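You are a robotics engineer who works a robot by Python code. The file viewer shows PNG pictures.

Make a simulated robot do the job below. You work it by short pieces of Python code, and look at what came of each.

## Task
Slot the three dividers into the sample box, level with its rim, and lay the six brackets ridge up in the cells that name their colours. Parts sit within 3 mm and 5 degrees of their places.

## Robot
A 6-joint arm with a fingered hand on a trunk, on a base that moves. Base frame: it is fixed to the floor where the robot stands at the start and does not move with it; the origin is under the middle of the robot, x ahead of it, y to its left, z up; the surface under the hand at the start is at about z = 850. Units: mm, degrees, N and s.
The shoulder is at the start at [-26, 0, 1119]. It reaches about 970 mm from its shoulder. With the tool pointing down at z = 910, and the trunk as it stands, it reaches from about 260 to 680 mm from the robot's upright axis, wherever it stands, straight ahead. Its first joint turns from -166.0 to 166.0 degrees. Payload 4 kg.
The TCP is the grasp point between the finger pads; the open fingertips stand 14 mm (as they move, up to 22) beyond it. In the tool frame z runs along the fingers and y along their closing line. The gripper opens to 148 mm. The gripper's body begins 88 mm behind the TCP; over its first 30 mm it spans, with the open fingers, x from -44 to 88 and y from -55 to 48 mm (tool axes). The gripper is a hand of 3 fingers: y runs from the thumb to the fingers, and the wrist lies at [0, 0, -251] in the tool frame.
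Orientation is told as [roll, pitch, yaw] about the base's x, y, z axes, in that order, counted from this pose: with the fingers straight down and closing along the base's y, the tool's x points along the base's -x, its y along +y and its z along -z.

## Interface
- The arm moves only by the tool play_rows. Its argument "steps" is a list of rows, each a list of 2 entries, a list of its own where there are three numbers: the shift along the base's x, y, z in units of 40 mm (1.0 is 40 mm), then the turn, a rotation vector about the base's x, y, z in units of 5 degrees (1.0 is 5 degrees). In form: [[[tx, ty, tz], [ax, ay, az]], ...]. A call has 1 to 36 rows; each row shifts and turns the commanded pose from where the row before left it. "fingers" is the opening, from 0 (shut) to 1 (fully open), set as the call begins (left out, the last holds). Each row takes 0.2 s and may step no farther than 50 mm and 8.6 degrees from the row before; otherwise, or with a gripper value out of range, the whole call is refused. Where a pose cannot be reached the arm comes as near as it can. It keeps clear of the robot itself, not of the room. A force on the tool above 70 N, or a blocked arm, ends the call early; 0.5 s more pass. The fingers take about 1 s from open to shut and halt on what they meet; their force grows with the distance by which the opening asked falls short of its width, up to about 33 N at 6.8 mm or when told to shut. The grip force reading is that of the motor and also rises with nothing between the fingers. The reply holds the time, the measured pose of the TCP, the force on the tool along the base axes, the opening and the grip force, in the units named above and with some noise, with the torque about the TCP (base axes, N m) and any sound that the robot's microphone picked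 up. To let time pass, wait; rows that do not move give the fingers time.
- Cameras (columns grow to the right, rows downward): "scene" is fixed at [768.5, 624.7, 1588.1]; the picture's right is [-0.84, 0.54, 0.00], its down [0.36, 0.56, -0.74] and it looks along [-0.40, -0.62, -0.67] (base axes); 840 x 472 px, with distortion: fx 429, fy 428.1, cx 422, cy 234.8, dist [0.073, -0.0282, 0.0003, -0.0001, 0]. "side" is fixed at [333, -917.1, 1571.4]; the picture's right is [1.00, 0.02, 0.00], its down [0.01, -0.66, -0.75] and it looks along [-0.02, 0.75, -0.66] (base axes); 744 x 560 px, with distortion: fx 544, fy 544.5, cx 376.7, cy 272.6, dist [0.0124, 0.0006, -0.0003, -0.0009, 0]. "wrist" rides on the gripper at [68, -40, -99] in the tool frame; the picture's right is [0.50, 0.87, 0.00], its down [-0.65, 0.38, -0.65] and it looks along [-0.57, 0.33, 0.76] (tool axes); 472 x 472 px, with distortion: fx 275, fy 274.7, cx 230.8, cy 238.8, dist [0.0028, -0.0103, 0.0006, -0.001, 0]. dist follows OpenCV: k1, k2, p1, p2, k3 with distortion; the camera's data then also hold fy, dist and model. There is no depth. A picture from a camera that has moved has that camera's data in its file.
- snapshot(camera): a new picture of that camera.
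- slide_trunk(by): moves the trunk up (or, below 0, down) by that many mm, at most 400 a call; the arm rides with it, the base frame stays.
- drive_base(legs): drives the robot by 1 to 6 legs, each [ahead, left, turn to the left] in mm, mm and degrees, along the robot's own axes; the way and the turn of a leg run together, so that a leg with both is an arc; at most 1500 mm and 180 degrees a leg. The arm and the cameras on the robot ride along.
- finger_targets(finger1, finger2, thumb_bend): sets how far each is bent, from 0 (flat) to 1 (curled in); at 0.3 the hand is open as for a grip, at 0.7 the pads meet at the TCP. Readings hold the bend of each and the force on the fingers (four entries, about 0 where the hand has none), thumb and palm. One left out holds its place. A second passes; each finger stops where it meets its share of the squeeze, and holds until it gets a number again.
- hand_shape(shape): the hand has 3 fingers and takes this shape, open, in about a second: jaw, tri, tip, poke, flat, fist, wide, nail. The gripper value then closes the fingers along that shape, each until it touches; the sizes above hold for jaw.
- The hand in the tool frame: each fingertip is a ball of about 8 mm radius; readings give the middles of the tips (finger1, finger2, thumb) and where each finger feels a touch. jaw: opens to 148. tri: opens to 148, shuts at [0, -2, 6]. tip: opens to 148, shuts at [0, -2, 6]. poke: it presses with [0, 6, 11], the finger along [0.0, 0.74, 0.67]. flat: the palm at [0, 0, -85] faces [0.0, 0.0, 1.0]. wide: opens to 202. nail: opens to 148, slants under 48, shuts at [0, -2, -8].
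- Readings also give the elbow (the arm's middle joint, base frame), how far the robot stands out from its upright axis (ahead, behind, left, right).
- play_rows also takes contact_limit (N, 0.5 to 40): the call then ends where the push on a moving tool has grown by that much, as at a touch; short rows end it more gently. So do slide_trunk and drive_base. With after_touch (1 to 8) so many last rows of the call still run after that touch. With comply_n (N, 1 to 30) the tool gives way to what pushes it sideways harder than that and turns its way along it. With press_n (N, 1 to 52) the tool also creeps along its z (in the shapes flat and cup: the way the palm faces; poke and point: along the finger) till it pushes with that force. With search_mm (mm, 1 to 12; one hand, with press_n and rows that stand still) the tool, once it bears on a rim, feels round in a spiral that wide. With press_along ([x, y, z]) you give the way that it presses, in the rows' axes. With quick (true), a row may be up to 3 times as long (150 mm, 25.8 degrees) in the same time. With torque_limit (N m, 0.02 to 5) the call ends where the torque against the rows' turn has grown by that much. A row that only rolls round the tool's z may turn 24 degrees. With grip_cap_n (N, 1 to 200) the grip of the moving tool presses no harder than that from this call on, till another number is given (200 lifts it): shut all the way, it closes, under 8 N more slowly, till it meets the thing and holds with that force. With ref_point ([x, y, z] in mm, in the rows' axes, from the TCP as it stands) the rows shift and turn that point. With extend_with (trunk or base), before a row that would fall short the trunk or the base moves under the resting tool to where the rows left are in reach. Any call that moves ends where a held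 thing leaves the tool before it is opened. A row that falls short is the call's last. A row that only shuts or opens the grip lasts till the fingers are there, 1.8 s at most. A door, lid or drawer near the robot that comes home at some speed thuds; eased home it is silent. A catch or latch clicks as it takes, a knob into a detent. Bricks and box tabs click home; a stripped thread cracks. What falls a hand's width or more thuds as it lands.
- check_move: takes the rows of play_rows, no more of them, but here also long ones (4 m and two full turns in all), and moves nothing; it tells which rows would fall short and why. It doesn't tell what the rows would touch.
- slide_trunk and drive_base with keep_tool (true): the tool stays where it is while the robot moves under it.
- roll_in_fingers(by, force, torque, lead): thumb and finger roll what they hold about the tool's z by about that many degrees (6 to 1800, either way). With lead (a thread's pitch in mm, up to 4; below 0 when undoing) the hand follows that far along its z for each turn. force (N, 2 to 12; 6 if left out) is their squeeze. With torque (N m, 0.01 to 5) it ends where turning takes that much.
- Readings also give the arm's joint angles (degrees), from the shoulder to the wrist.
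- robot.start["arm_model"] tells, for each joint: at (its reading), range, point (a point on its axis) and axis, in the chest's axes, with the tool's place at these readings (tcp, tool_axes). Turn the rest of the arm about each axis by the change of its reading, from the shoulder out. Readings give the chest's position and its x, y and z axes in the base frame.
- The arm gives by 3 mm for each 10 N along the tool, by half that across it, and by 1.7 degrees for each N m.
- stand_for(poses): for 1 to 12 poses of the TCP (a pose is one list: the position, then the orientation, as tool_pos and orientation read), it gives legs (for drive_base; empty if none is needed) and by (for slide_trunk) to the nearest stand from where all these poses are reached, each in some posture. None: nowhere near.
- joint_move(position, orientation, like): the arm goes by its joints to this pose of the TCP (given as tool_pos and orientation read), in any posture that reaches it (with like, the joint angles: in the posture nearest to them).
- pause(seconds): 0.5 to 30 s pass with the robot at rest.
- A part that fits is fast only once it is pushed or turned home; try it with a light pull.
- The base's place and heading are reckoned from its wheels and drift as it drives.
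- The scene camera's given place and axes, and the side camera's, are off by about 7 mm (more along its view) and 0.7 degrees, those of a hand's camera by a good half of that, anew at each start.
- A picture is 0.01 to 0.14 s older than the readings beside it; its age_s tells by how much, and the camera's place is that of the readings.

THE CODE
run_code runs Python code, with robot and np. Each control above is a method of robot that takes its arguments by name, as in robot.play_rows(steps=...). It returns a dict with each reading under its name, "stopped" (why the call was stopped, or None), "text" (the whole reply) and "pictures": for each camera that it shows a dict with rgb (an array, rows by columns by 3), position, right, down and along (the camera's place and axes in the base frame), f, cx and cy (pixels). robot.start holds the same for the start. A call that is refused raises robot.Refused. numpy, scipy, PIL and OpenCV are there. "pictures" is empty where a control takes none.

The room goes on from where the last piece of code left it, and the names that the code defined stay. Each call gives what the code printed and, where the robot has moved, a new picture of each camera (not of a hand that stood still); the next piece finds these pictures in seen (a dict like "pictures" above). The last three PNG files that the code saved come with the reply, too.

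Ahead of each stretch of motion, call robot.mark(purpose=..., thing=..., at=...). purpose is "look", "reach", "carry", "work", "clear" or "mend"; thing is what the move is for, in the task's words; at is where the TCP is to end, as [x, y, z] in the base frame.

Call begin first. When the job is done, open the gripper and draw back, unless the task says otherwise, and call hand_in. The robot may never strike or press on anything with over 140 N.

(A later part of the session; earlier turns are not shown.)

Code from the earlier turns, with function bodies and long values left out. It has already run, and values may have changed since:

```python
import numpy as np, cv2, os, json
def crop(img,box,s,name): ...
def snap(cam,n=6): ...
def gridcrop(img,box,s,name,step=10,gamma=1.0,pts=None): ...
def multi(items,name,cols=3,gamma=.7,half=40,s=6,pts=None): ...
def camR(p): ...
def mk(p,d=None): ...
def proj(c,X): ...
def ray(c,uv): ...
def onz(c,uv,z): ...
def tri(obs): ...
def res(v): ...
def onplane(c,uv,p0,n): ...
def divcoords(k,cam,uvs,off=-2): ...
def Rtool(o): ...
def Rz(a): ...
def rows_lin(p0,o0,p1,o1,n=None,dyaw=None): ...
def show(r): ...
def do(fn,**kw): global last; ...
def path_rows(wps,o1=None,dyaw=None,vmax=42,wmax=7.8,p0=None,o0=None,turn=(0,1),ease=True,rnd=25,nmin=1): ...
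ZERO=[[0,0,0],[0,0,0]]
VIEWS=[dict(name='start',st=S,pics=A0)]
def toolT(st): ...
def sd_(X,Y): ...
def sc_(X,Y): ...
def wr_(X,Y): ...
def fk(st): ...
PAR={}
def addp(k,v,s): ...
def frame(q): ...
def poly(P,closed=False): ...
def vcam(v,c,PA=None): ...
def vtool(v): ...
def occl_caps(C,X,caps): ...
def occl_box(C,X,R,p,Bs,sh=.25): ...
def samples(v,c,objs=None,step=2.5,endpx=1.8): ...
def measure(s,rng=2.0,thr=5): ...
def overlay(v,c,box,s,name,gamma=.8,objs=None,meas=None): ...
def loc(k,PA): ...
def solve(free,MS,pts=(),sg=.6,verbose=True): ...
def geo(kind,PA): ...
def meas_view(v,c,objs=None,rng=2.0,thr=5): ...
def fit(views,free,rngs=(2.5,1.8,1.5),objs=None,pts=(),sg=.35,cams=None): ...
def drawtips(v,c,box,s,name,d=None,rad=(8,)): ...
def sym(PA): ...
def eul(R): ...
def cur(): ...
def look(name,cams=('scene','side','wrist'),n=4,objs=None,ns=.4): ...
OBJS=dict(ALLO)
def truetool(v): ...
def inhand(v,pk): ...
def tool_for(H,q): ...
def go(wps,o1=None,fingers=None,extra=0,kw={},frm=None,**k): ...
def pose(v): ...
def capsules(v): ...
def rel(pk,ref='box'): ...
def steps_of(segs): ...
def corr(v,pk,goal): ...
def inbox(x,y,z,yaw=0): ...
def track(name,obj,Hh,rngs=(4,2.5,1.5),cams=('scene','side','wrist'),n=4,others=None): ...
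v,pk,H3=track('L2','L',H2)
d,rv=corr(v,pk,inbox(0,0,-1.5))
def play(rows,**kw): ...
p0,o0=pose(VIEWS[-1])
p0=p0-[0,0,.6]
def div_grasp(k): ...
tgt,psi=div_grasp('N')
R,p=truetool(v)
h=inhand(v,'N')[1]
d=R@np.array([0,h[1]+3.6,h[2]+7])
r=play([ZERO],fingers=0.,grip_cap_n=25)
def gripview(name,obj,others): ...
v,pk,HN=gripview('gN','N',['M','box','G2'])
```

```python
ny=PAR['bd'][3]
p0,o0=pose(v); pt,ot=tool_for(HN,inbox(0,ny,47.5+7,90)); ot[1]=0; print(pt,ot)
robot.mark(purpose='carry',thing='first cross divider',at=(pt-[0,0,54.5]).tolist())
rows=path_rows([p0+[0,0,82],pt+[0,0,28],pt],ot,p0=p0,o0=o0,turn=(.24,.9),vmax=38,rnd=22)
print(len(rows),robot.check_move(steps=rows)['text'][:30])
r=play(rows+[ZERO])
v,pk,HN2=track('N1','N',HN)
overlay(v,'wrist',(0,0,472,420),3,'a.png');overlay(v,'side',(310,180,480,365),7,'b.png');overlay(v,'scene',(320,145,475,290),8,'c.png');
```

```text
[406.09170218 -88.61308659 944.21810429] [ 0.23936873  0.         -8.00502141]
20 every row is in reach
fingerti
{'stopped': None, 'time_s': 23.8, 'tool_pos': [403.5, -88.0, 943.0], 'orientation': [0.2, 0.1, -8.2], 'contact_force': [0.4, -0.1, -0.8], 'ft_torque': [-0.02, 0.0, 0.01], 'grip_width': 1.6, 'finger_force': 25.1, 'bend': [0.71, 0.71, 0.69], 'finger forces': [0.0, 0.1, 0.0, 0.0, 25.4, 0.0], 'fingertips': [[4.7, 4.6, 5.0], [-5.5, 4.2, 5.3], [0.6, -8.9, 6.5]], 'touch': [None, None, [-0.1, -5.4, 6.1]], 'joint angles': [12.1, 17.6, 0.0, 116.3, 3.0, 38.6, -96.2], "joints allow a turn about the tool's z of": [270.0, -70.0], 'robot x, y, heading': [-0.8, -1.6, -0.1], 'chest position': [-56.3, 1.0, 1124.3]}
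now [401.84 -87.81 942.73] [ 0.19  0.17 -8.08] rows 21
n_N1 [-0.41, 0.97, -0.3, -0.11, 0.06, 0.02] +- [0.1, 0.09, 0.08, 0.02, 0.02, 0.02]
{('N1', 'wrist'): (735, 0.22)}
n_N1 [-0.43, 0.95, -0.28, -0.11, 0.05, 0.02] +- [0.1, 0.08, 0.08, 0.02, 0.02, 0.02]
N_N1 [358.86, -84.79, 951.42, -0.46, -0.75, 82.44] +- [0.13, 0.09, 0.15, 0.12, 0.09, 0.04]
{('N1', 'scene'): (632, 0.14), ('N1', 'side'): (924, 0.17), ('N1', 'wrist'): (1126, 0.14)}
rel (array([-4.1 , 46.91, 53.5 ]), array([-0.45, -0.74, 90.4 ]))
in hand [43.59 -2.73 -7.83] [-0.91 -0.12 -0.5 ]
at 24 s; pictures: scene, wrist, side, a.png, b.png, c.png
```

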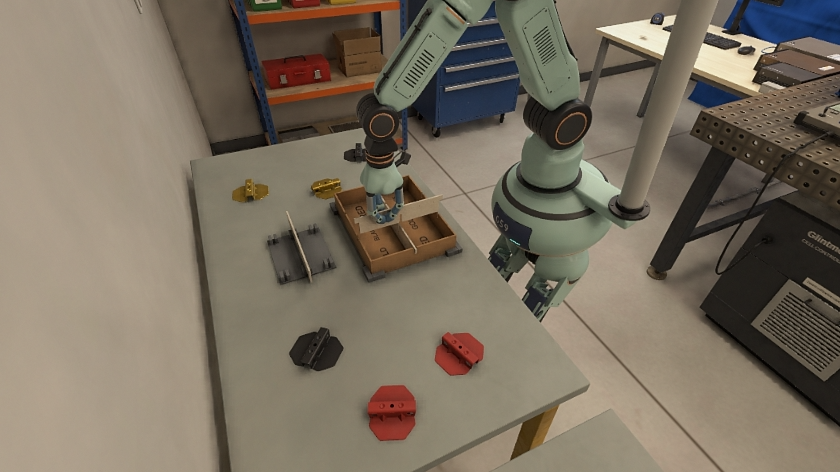

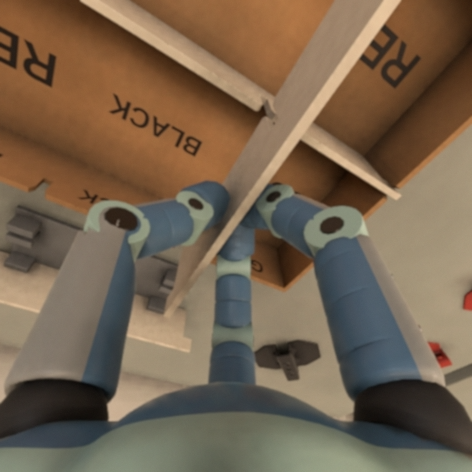

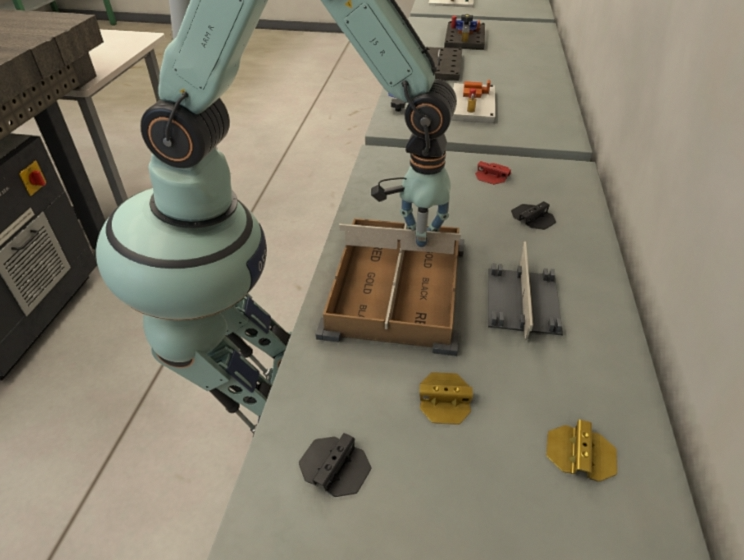

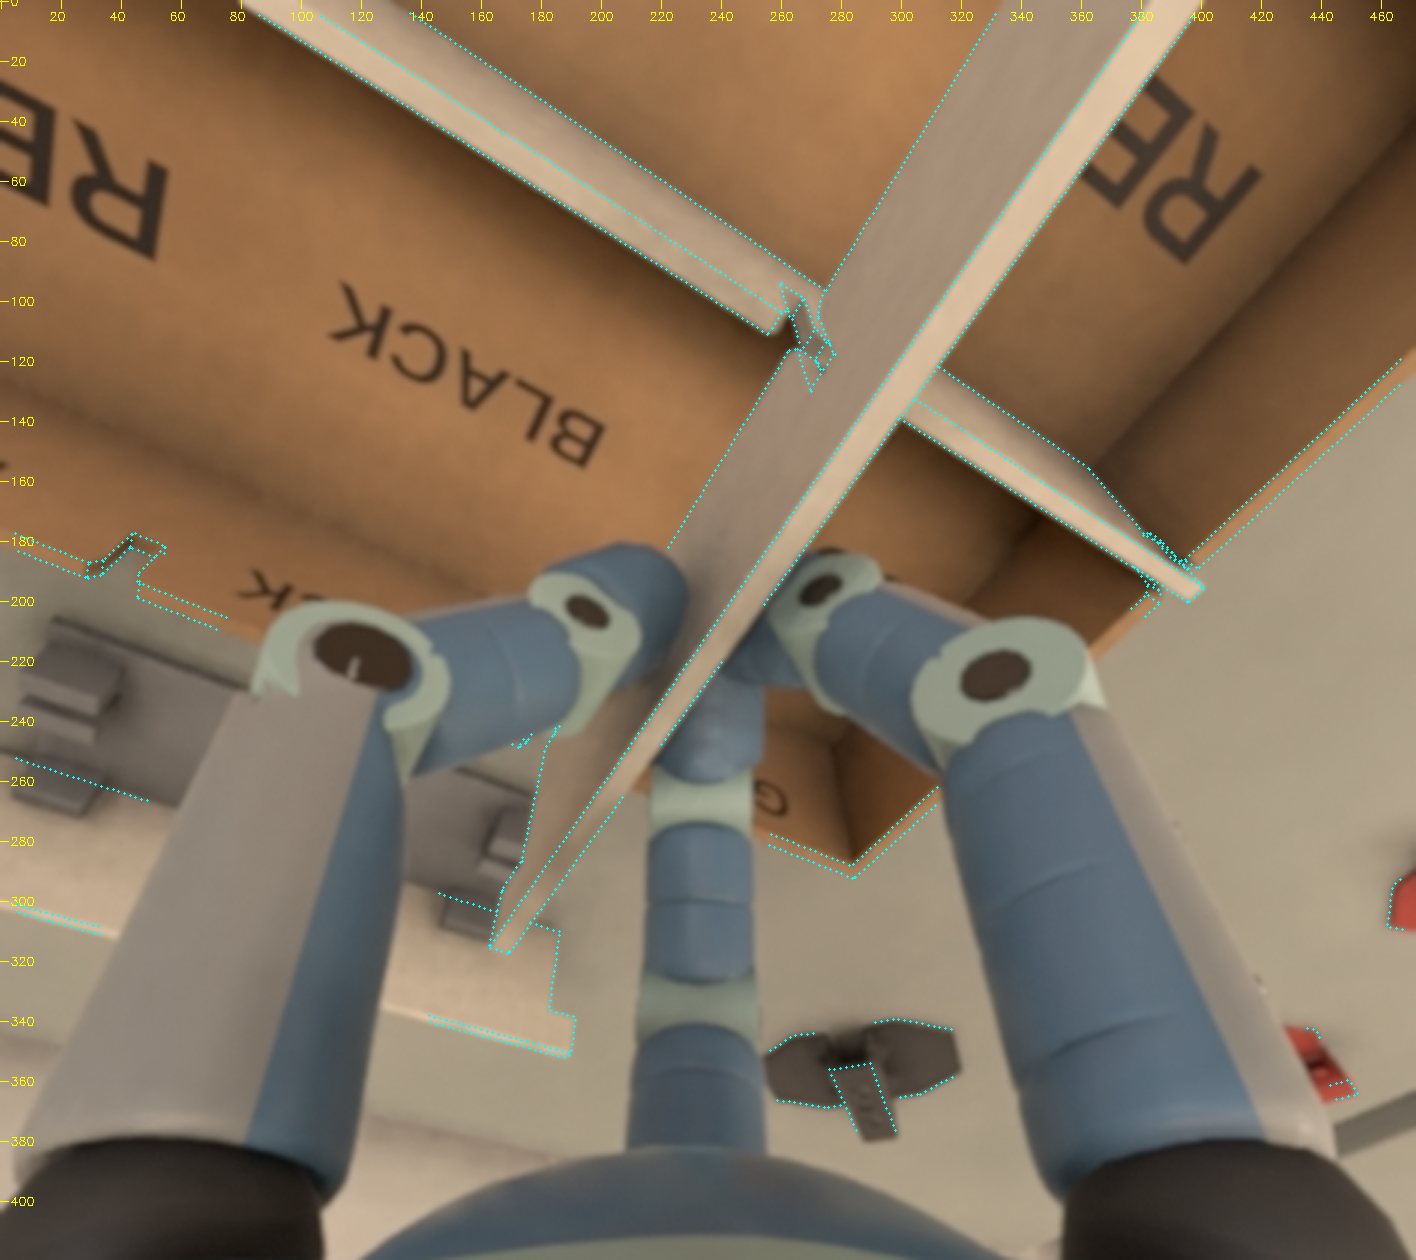

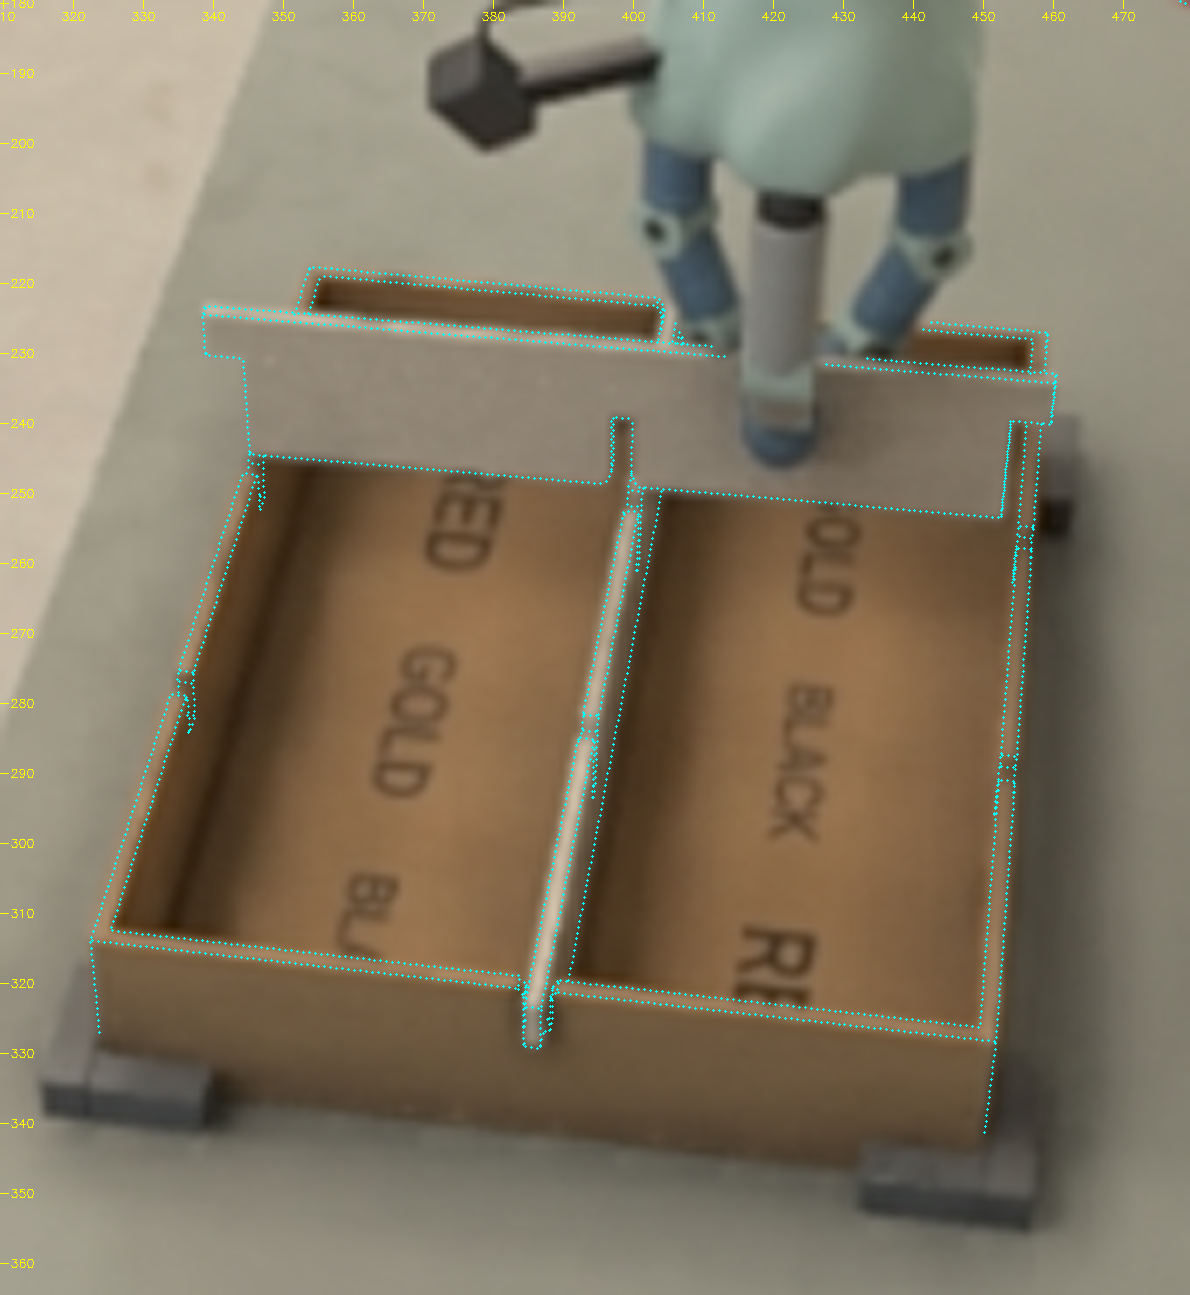

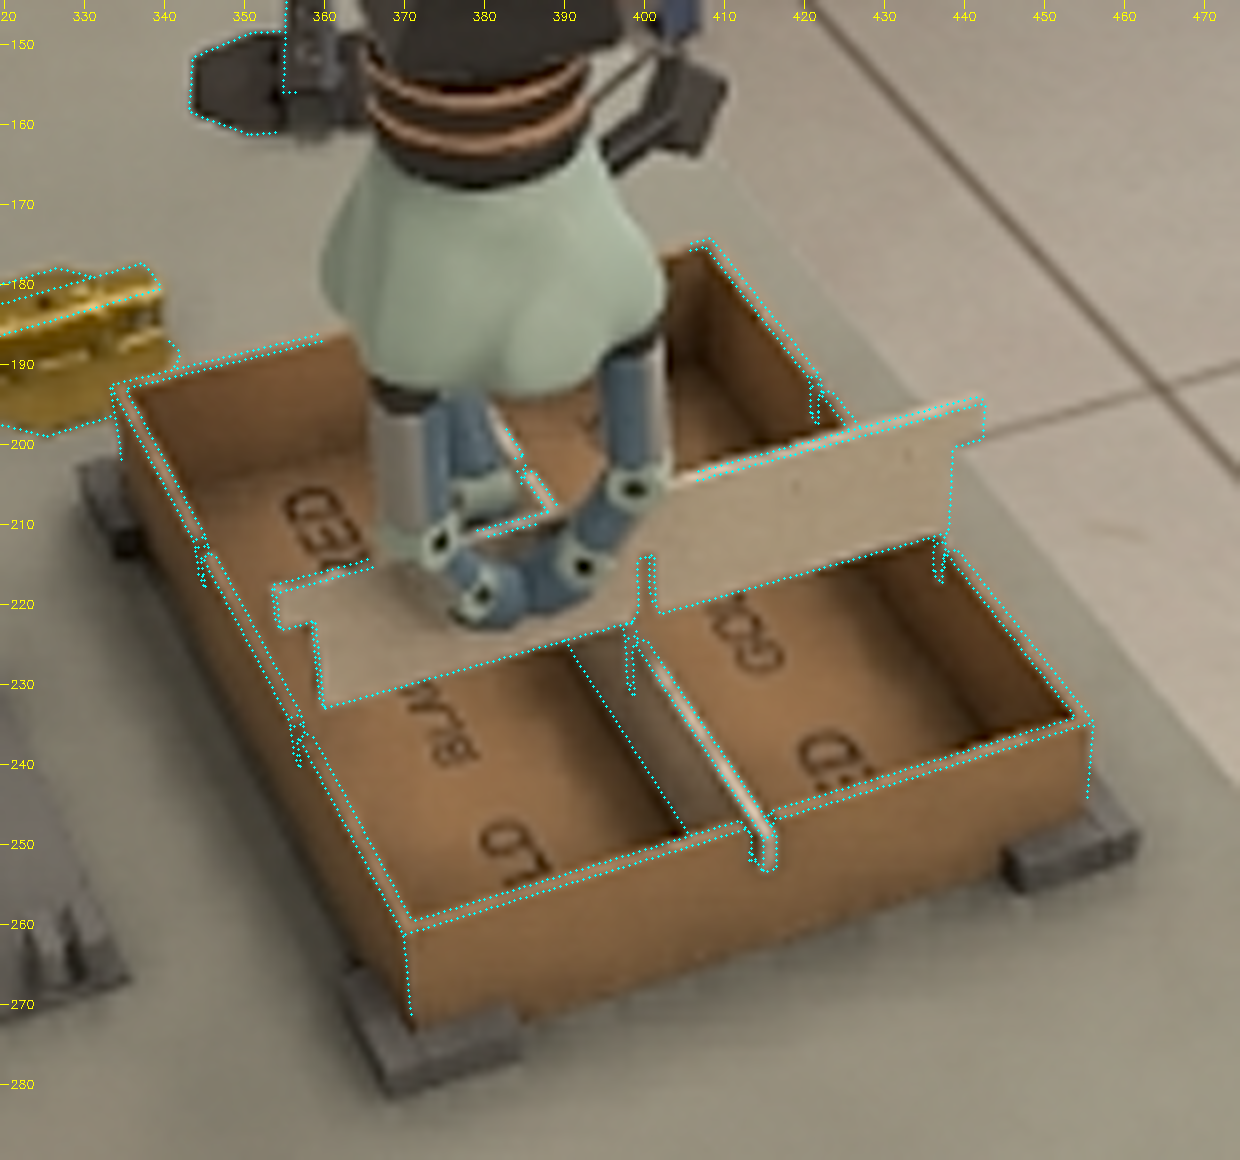

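```python
fit([v],['n_N1','N_N1','L_in'],rngs=(1.5,)); print(rel('L_in'),rel('N_N1'))
xl=rel('L_in')[0][0]
d,rv=corr(v,pk,inbox(xl*.7,ny,47.5+2.5,90)); print(d,rv)
r=play(steps_of([(d,rv,2)]))
v,pk,HN3=track('N2','N',HN2)
```

```text
n_N1 [-0.65, 1.0, -0.08, -0.11, 0.02, 0.02] +- [0.14, 0.1, 0.1, 0.02, 0.03, 0.02]
N_N1 [359.03, -84.9, 951.41, -0.45, -0.8, 82.47] +- [0.14, 0.1, 0.15, 0.12, 0.09, 0.04]
L_in [356.15, -131.89, 897.96, -0.07, 0.12, -7.92] +- [0.08, 0.16, 0.34, 0.14, 0.09, 0.03]
{('N1', 'scene'): (632, 0.14), ('N1', 'side'): (923, 0.17), ('N1', 'wrist'): (1125, 0.11)}
(array([-0.26, -0.12,  0.05]), array([-0.08,  0.13,  0.04])) (array([-3.92, 46.82, 53.49]), array([-0.44, -0.79, 90.43]))
[ 3.63633852 -0.6505987  -3.86892585] [-0.73121392  0.55003313 -0.42575939]
{'stopped': None, 'time_s': 24.7, 'tool_pos': [408.0, -88.6, 939.5], 'orientation': [-0.6, 0.5, -8.6], 'contact_force': [-0.1, 0.0, 0.2], 'ft_torque': [-0.01, 0.0, 0.01], 'grip_width': 1.6, 'finger_force': 25.0, 'bend': [0.71, 0.71, 0.69], 'finger forces': [0.0, 0.0, 0.0, 0.0, 25.5, 0.0], 'fingertips': [[4.7, 4.6, 5.0], [-5.5, 4.2, 5.3], [0.6, -8.9, 6.5]], 'touch': [None, None, [-0.3, -4.0, 5.7]], 'joint angles': [11.5, 18.5, 0.0, 115.4, 1.7, 38.7, -94.1], "joints allow a turn about the tool's z of": [260.0, -70.0], 'robot x, y, heading': [-0.8, -1.6, -0.1], 'chest position': [-56.3, 1.0, 1124.2]}
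now [405.53 -88.65 939.88] [-0.46  0.52 -8.57] rows 2
n_N2 [0.73, 0.83, 0.92, -0.16, 0.13, 0.07] +- [0.12, 0.08, 0.08, 0.02, 0.02, 0.02]
{('N2', 'wrist'): (719, 0.17)}
n_N2 [0.74, 0.81, 0.95, -0.15, 0.13, 0.06] +- [0.11, 0.08, 0.08, 0.02, 0.02, 0.02]
N_N2 [362.7, -84.06, 947.96, -0.06, -0.08, 81.96] +- [0.12, 0.09, 0.15, 0.1, 0.09, 0.04]
{('N2', 'scene'): (626, 0.14), ('N2', 'side'): (930, 0.18), ('N2', 'wrist'): (1111, 0.12)}
rel (array([-0.4 , 48.16, 50.04]), array([-6.000e-02, -7.000e-02,  8.993e+01]))
in hand [43.72 -2.82 -8.01] [-0.06  0.05 -0.03]
at 25 s; pictures: scene, wrist, side
```

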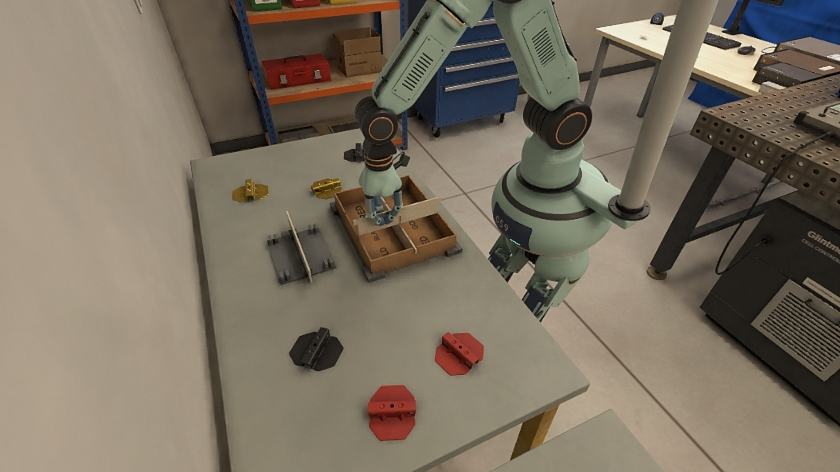

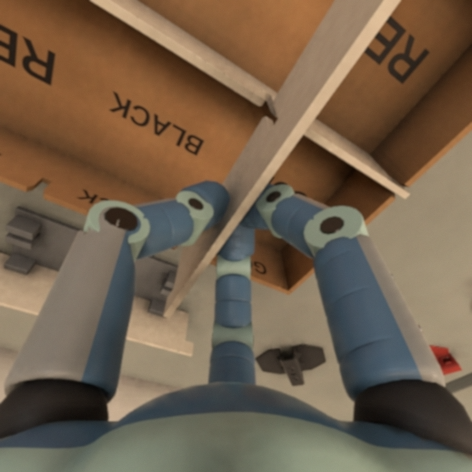

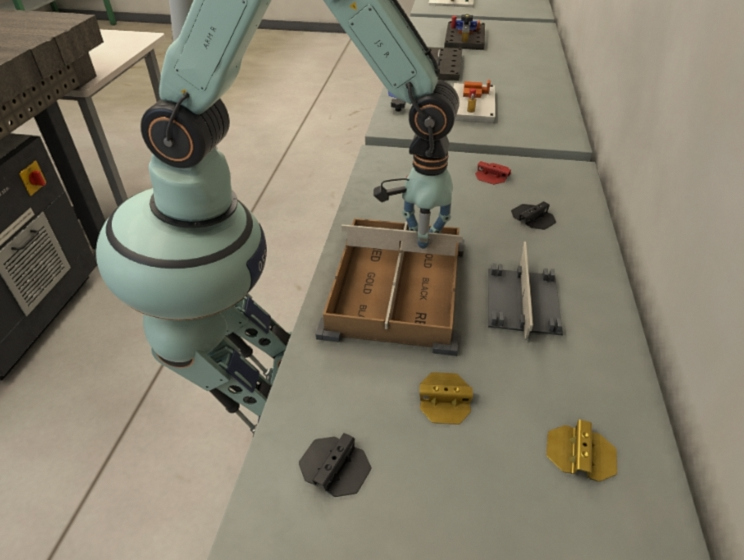

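```python
d,rv=corr(v,pk,inbox(-.6,ny,18.5,90)); print(d,rv)
r=play(steps_of([([d[0],d[1],-2],rv*.5,1),([0,0,d[2]+2],[0,0,0],6)]),contact_limit=3)
v,pk,HN4=track('N3','N',HN3)
overlay(v,'wrist',(0,0,472,420),3,'a.png');
```

```text
[ -0.34698001  -0.95597108 -31.59982057] [-0.0697856   0.07469331  0.07474841]
{'stopped': None, 'time_s': 26.6, 'tool_pos': [407.3, -88.3, 907.5], 'orientation': [-0.6, 0.5, -8.6], 'contact_force': [1.1, 1.1, -0.4], 'ft_torque': [-0.01, -0.05, 0.01], 'grip_width': 1.6, 'finger_force': 25.3, 'bend': [0.71, 0.71, 0.69], 'finger forces': [0.1, 0.0, 0.0, 0.1, 25.5, 0.1], 'fingertips': [[4.7, 4.6, 5.0], [-5.5, 4.2, 5.3], [0.6, -8.9, 6.5]], 'touch': [None, None, [0.8, -5.0, 5.9]], 'joint angles': [11.5, 22.2, 0.0, 116.1, 1.9, 34.3, -94.4], "joints allow a turn about the tool's z of": [260.0, -70.0], 'robot x, y, heading': [-0.8, -1.6, -0.1], 'chest position': [-56.3, 1.0, 1124.3]}
now [406.93 -90.2  908.31] [-0.44  0.41 -8.6 ] rows 7
n_N3 [1.56, 0.34, 0.42, -0.12, 0.09, 0.05] +- [0.09, 0.07, 0.06, 0.02, 0.02, 0.01]
{('N3', 'wrist'): (750, 0.2)}
n_N3 [1.53, 0.33, 0.41, -0.13, 0.08, 0.05] +- [0.09, 0.07, 0.06, 0.02, 0.02, 0.01]
N_N3 [363.03, -85.13, 916.87, -0.09, -0.33, 82.02] +- [0.12, 0.09, 0.16, 0.1, 0.12, 0.05]
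{('N3', 'scene'): (623, 0.15), ('N3', 'side'): (903, 0.18), ('N3', 'wrist'): (1160, 0.15)}
rel (array([ 0.07, 47.14, 18.95]), array([-8.000e-02, -3.200e-01,  8.998e+01]))
in hand [43.82 -2.97 -8.43] [-0.18  0.08 -0.07]
at 27 s; pictures: scene, wrist, side, a.png
```

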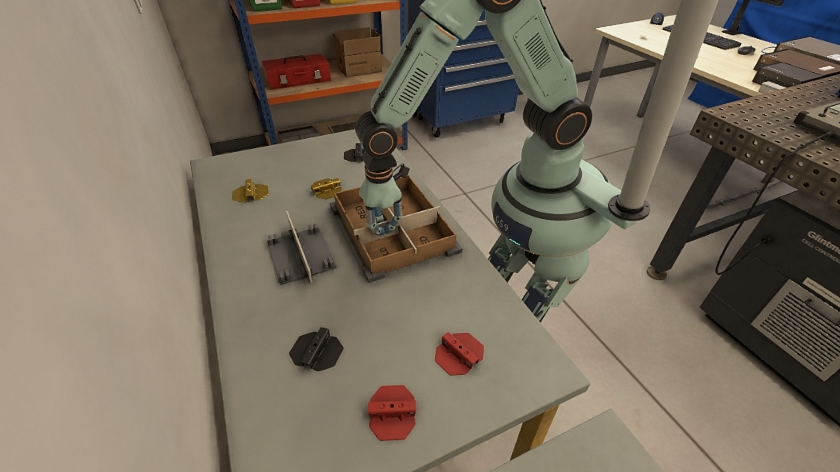

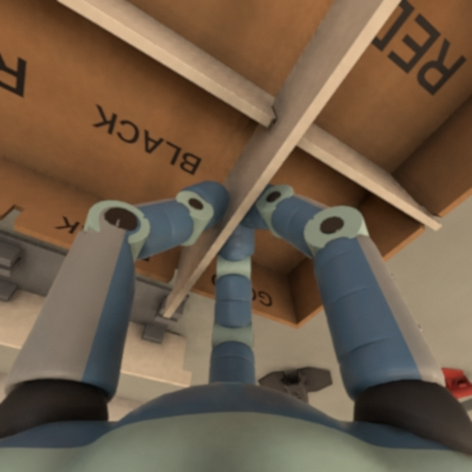

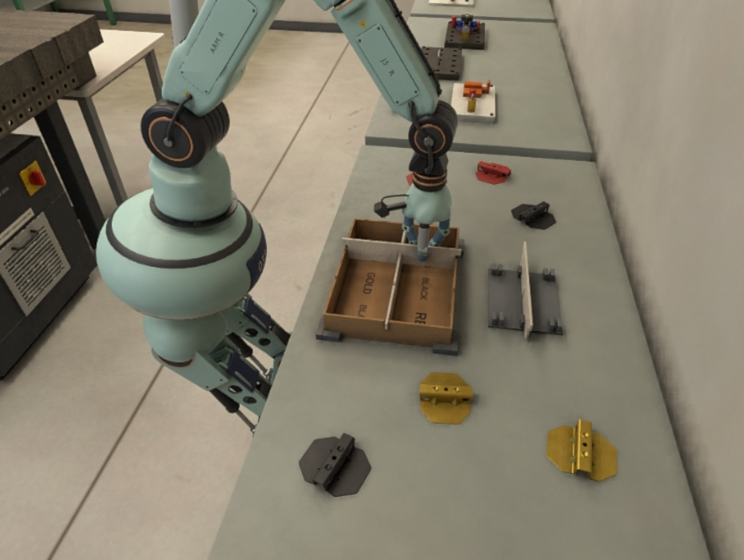

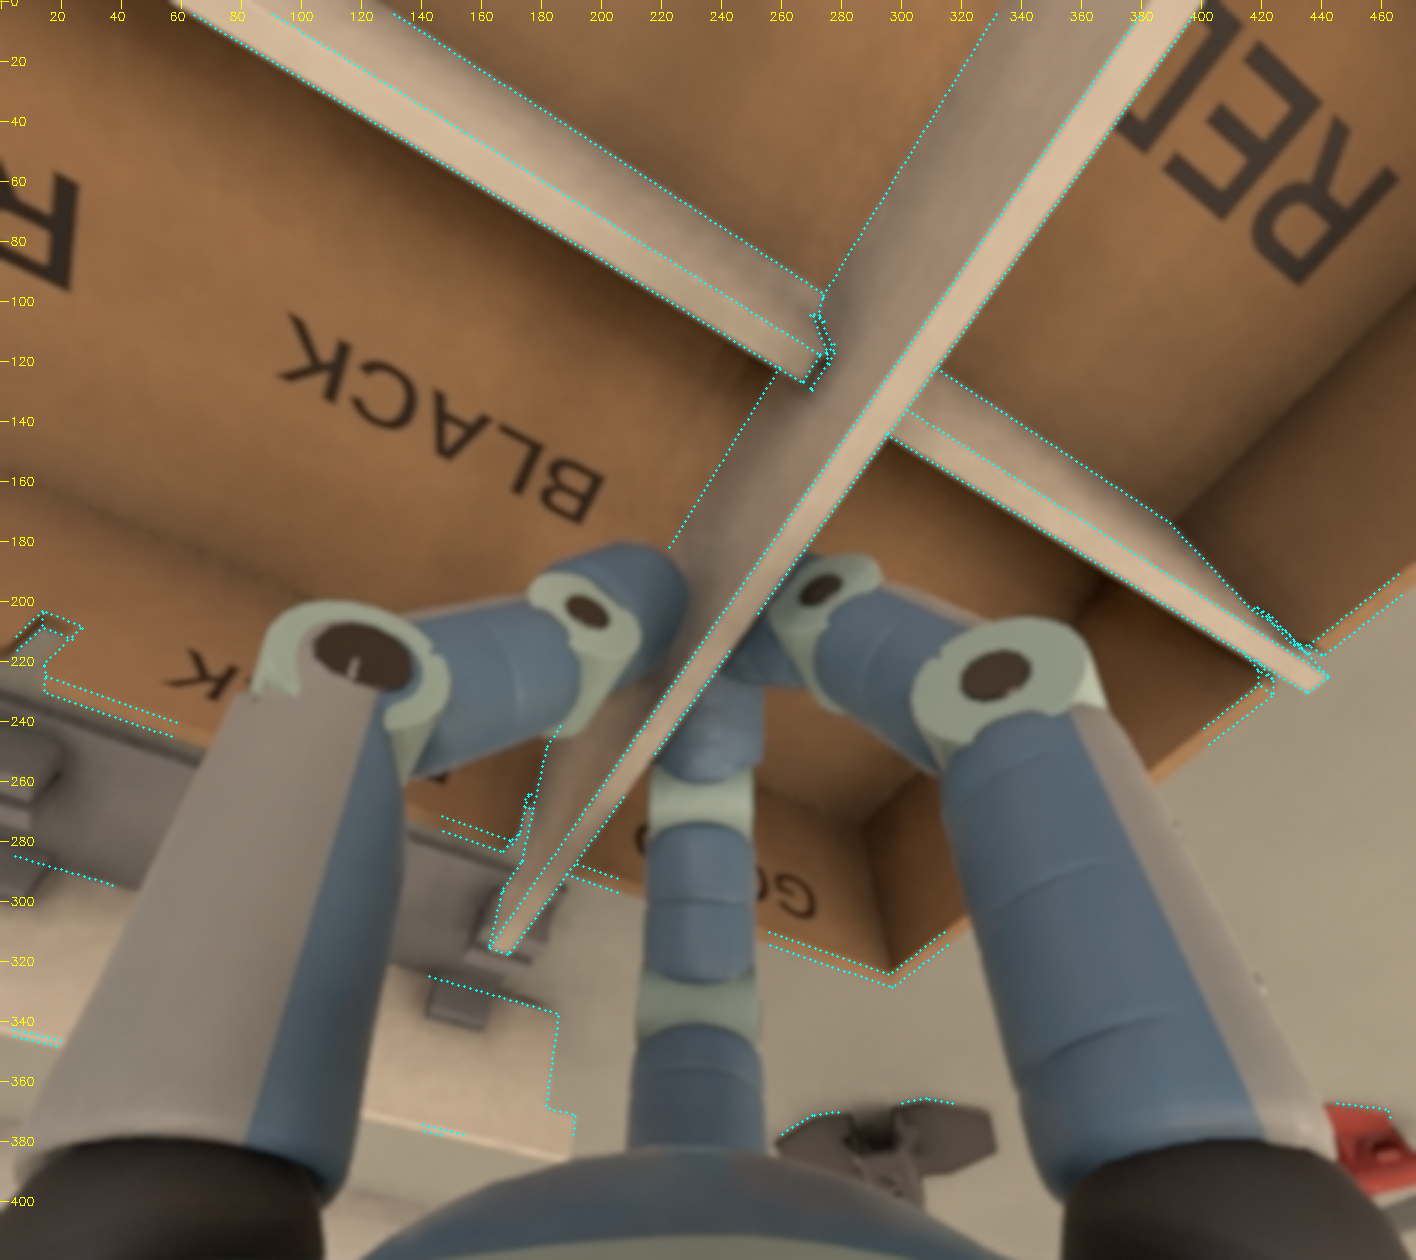

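```python
r=play(steps_of([([0,0,-20.3],[0,0,0],5)]),contact_limit=5)
v,pk,HN5=track('N4','N',HN4,rngs=(2.5,1.5))
gridcrop(v['pics']['side']['rgb'],(310,200,480,365),7,'b.png',gamma=.8);
```

```text
{'stopped': None, 'time_s': 27.9, 'tool_pos': [406.3, -87.9, 889.4], 'orientation': [-0.6, 0.5, -8.6], 'contact_force': [0.7, 0.4, 2.6], 'ft_torque': [0.0, 0.0, -0.01], 'grip_width': 1.6, 'finger_force': 25.5, 'bend': [0.71, 0.71, 0.69], 'finger forces': [0.0, 0.0, 0.0, 0.0, 25.6, 0.1], 'fingertips': [[4.7, 4.6, 5.0], [-5.5, 4.2, 5.3], [0.6, -8.9, 6.5]], 'touch': [None, None, [-0.4, -4.1, 6.3]], 'joint angles': [11.5, 24.5, 0.0, 116.5, 2.0, 31.6, -94.5], "joints allow a turn about the tool's z of": [260.0, -70.0], 'robot x, y, heading': [-0.8, -1.6, -0.1], 'chest position': [-56.3, 1.0, 1124.3]}
now [405.82 -88.59 888.28] [-0.44  0.44 -8.69] rows 5
n_N4 [-0.63, 0.31, -0.19, -0.05, -0.07, 0.11] +- [0.07, 0.09, 0.08, 0.03, 0.03, 0.02]
{('N4', 'wrist'): (741, 0.18)}
n_N4 [-0.63, 0.31, -0.19, -0.05, -0.07, 0.11] +- [0.07, 0.09, 0.08, 0.03, 0.03, 0.02]
N_N4 [362.91, -85.62, 897.74, 0.07, -0.6, 82.22] +- [0.36, 0.1, 0.21, 0.14, 0.16, 0.07]
{('N4', 'scene'): (608, 0.12), ('N4', 'side'): (920, 0.2), ('N4', 'wrist'): (1117, 0.13)}
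rel (array([ 2.000e-02,  4.664e+01, -1.800e-01]), array([ 8.000e-02, -5.900e-01,  9.018e+01]))
in hand [43.22 -3.11 -8.8 ] [-0.16  0.16 -0.16]
at 28 s; pictures: scene, wrist, side, b.png
```

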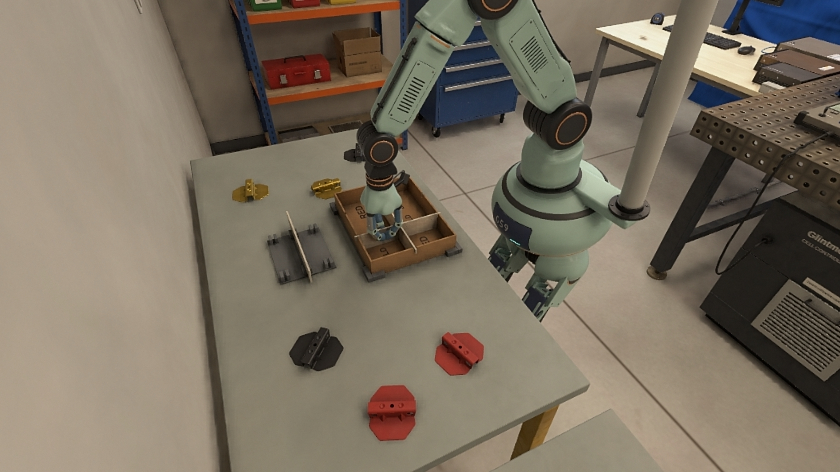

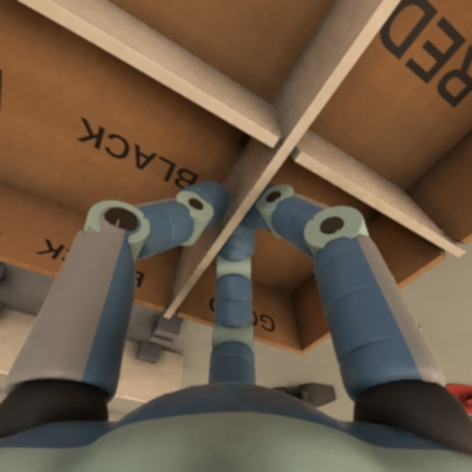

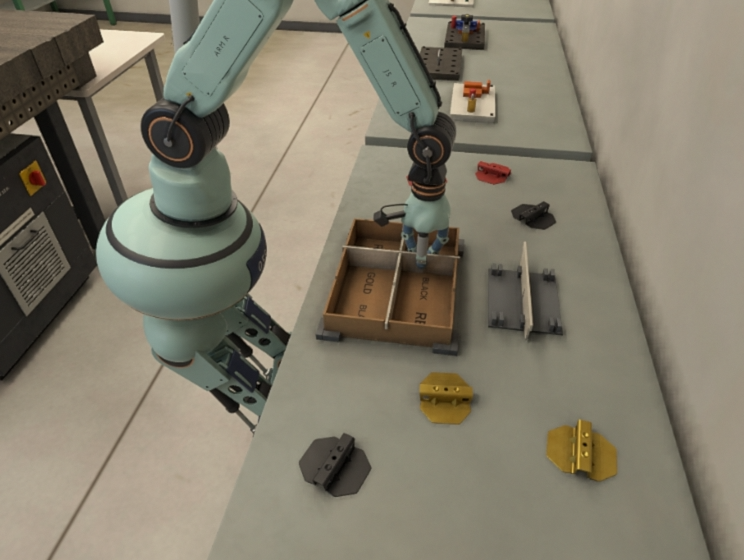

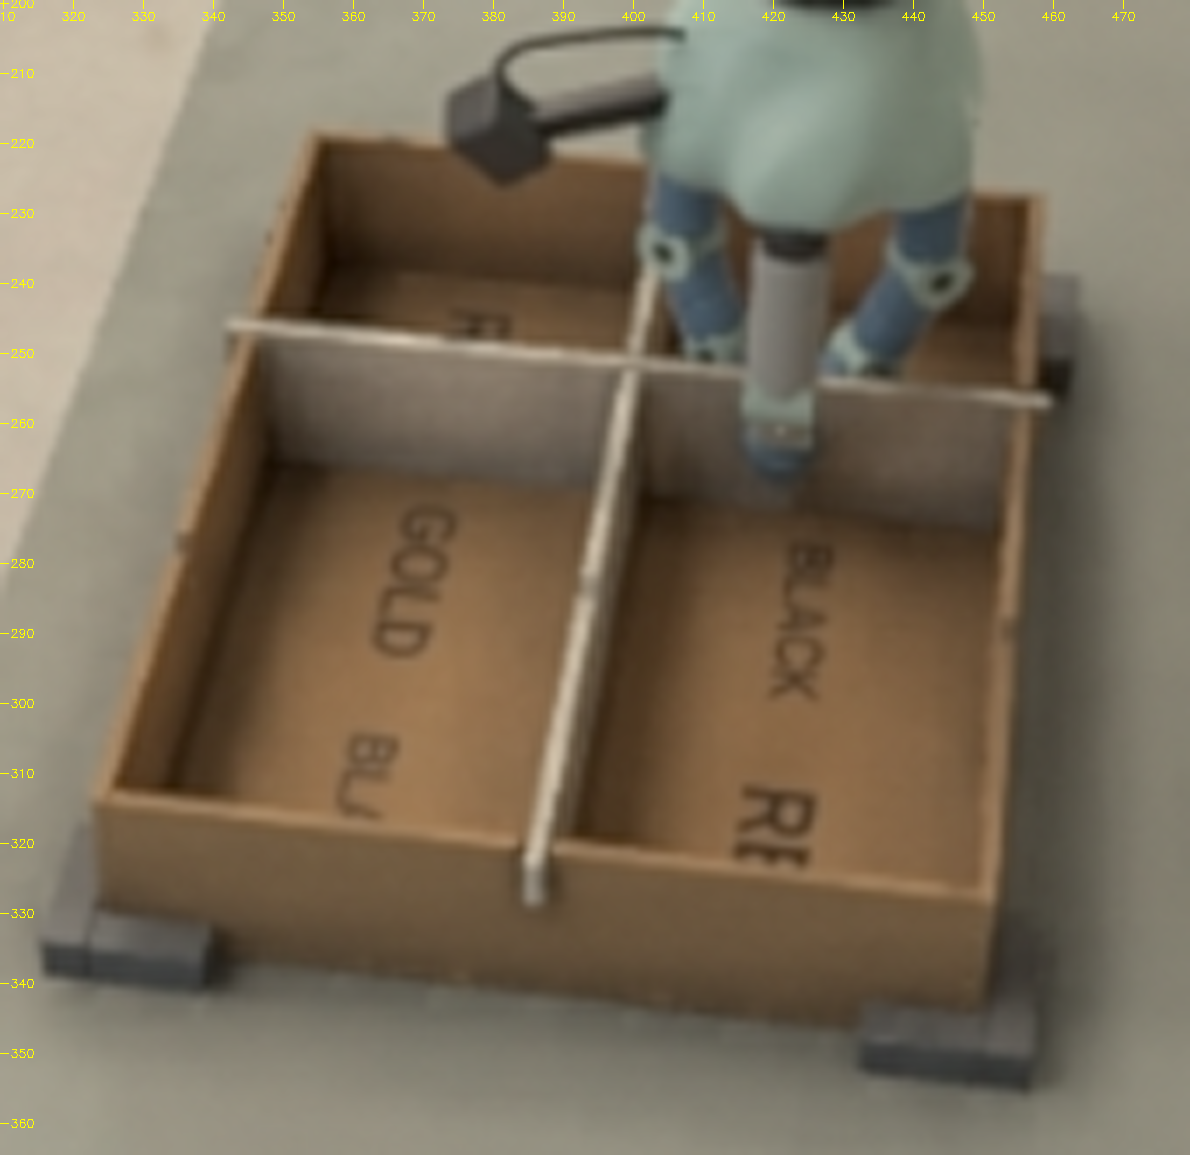

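```python
addp('N_in',inbox(0,ny-.3,0,90),[1,1,1,.3,1,.3]); OBJS['N']='N_in'
p0,o0=pose(VIEWS[-1]); p0=p0-[0,0,1.]
def div_grasp(k):
    psi=PAR[k][5]-90; t=PAR[k][:3]+Rtool([0,0,psi])@np.array([-43,3.0,0]); t[2]-=7; return t,psi
tgt,psi=div_grasp('M'); tgt=tgt-[2.0,-1,1]; print(tgt,psi)
robot.mark(purpose='clear',thing='first cross divider',at=(p0+[0,0,30]).tolist())
r=play([ZERO]+steps_of([([0,0,30],[0,0,0],2)]),fingers=.08)
p1=p0+[0,0,30]
robot.mark(purpose='reach',thing='second cross divider',at=tgt.tolist())
r=play(path_rows([p1+[0,0,25],tgt+[0,0,55],tgt],[0,0,psi],p0=p1,o0=o0,vmax=34,turn=(.04,.78),rnd=24),fingers=.2)
v=look('atM',ns=.6); fit([v],['n_atM'],rngs=(5,3,1.5),cams=['wrist'],objs=['M','box','G1','G2']); fit([v],['N_in','L_in'],rngs=(2,1.5),objs=['L','N'])
print(rel('L_in'),rel('N_in'), inhand(v,'M')[1])
overlay(v,'wrist',(0,0,472,420),3,'a.png');
```

```text
[ 589.39252437 -207.46896254  890.8206807 ] -97.98080012017532
{'stopped': None, 'time_s': 29.6, 'tool_pos': [407.4, -89.8, 917.2], 'orientation': [-0.6, 0.5, -8.6], 'contact_force': [-0.2, -0.1, -0.2], 'ft_torque': [-0.01, -0.01, -0.04], 'grip_width': 9.9, 'finger_force': 0.1, 'bend': [0.68, 0.68, 0.67], 'finger forces': [0.0, 0.0, 0.0, 0.0, 0.0, 0.0], 'fingertips': [[10.0, 7.5, 6.0], [-10.1, 6.5, 4.3], [0.2, -14.5, 6.7]], 'joint angles': [11.7, 21.1, 0.0, 116.1, 1.9, 35.5, -94.5], "joints allow a turn about the tool's z of": [260.0, -70.0], 'robot x, y, heading': [-0.8, -1.6, -0.1], 'chest position': [-56.3, 1.0, 1124.2]}
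now [405.6  -88.91 916.17] [-0.55  0.38 -8.69] rows 3
{'stopped': None, 'time_s': 33.6, 'tool_pos': [591.1, -207.6, 891.5], 'orientation': [-0.3, 0.0, -97.9], 'contact_force': [-0.7, 0.5, -0.5], 'ft_torque': [0.01, 0.0, 0.0], 'grip_width': 29.0, 'finger_force': 0.0, 'bend': [0.62, 0.62, 0.62], 'finger forces': [0.0, 0.0, 0.0, 0.0, 0.1, 0.0], 'fingertips': [[18.9, 11.2, 6.3], [-18.5, 10.9, 6.0], [-0.8, -22.9, 6.1]], 'joint angles': [18.8, 50.2, 0.0, 63.3, 2.9, 59.3, -12.2], "joints allow a turn about the tool's z of": [180.0, -160.0], 'robot x, y, heading': [-0.8, -1.6, -0.1], 'chest position': [-56.3, 1.0, 1124.2]}
now [ 590.79 -206.77  891.44] [-2.900e-01  5.000e-02 -9.795e+01] rows 18
n_atM [-0.39, -0.01, 0.92, 0.01, -0.01, -0.02] +- [0.14, 0.15, 0.17, 0.04, 0.05, 0.03]
{('atM', 'wrist'): (464, 0.19)}
N_in [362.71, -85.7, 896.89, -0.04, -1.17, 82.11] +- [0.44, 0.36, 0.3, 0.19, 0.62, 0.2]
L_in [356.11, -131.61, 897.41, 0.14, 0.34, -7.99] +- [0.23, 0.83, 0.6, 0.25, 0.33, 0.09]
{('atM', 'scene'): (177, 0.17), ('atM', 'side'): (230, 0.28)}
(array([-0.35,  0.15, -0.5 ]), array([ 0.13,  0.35, -0.03])) (array([-0.16, 46.53, -1.03]), array([-3.000e-02, -1.160e+00,  9.007e+01])) [42.11288324 -2.18300797 -8.02170935]
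at 34 s; pictures: scene, wrist, side, a.png
```

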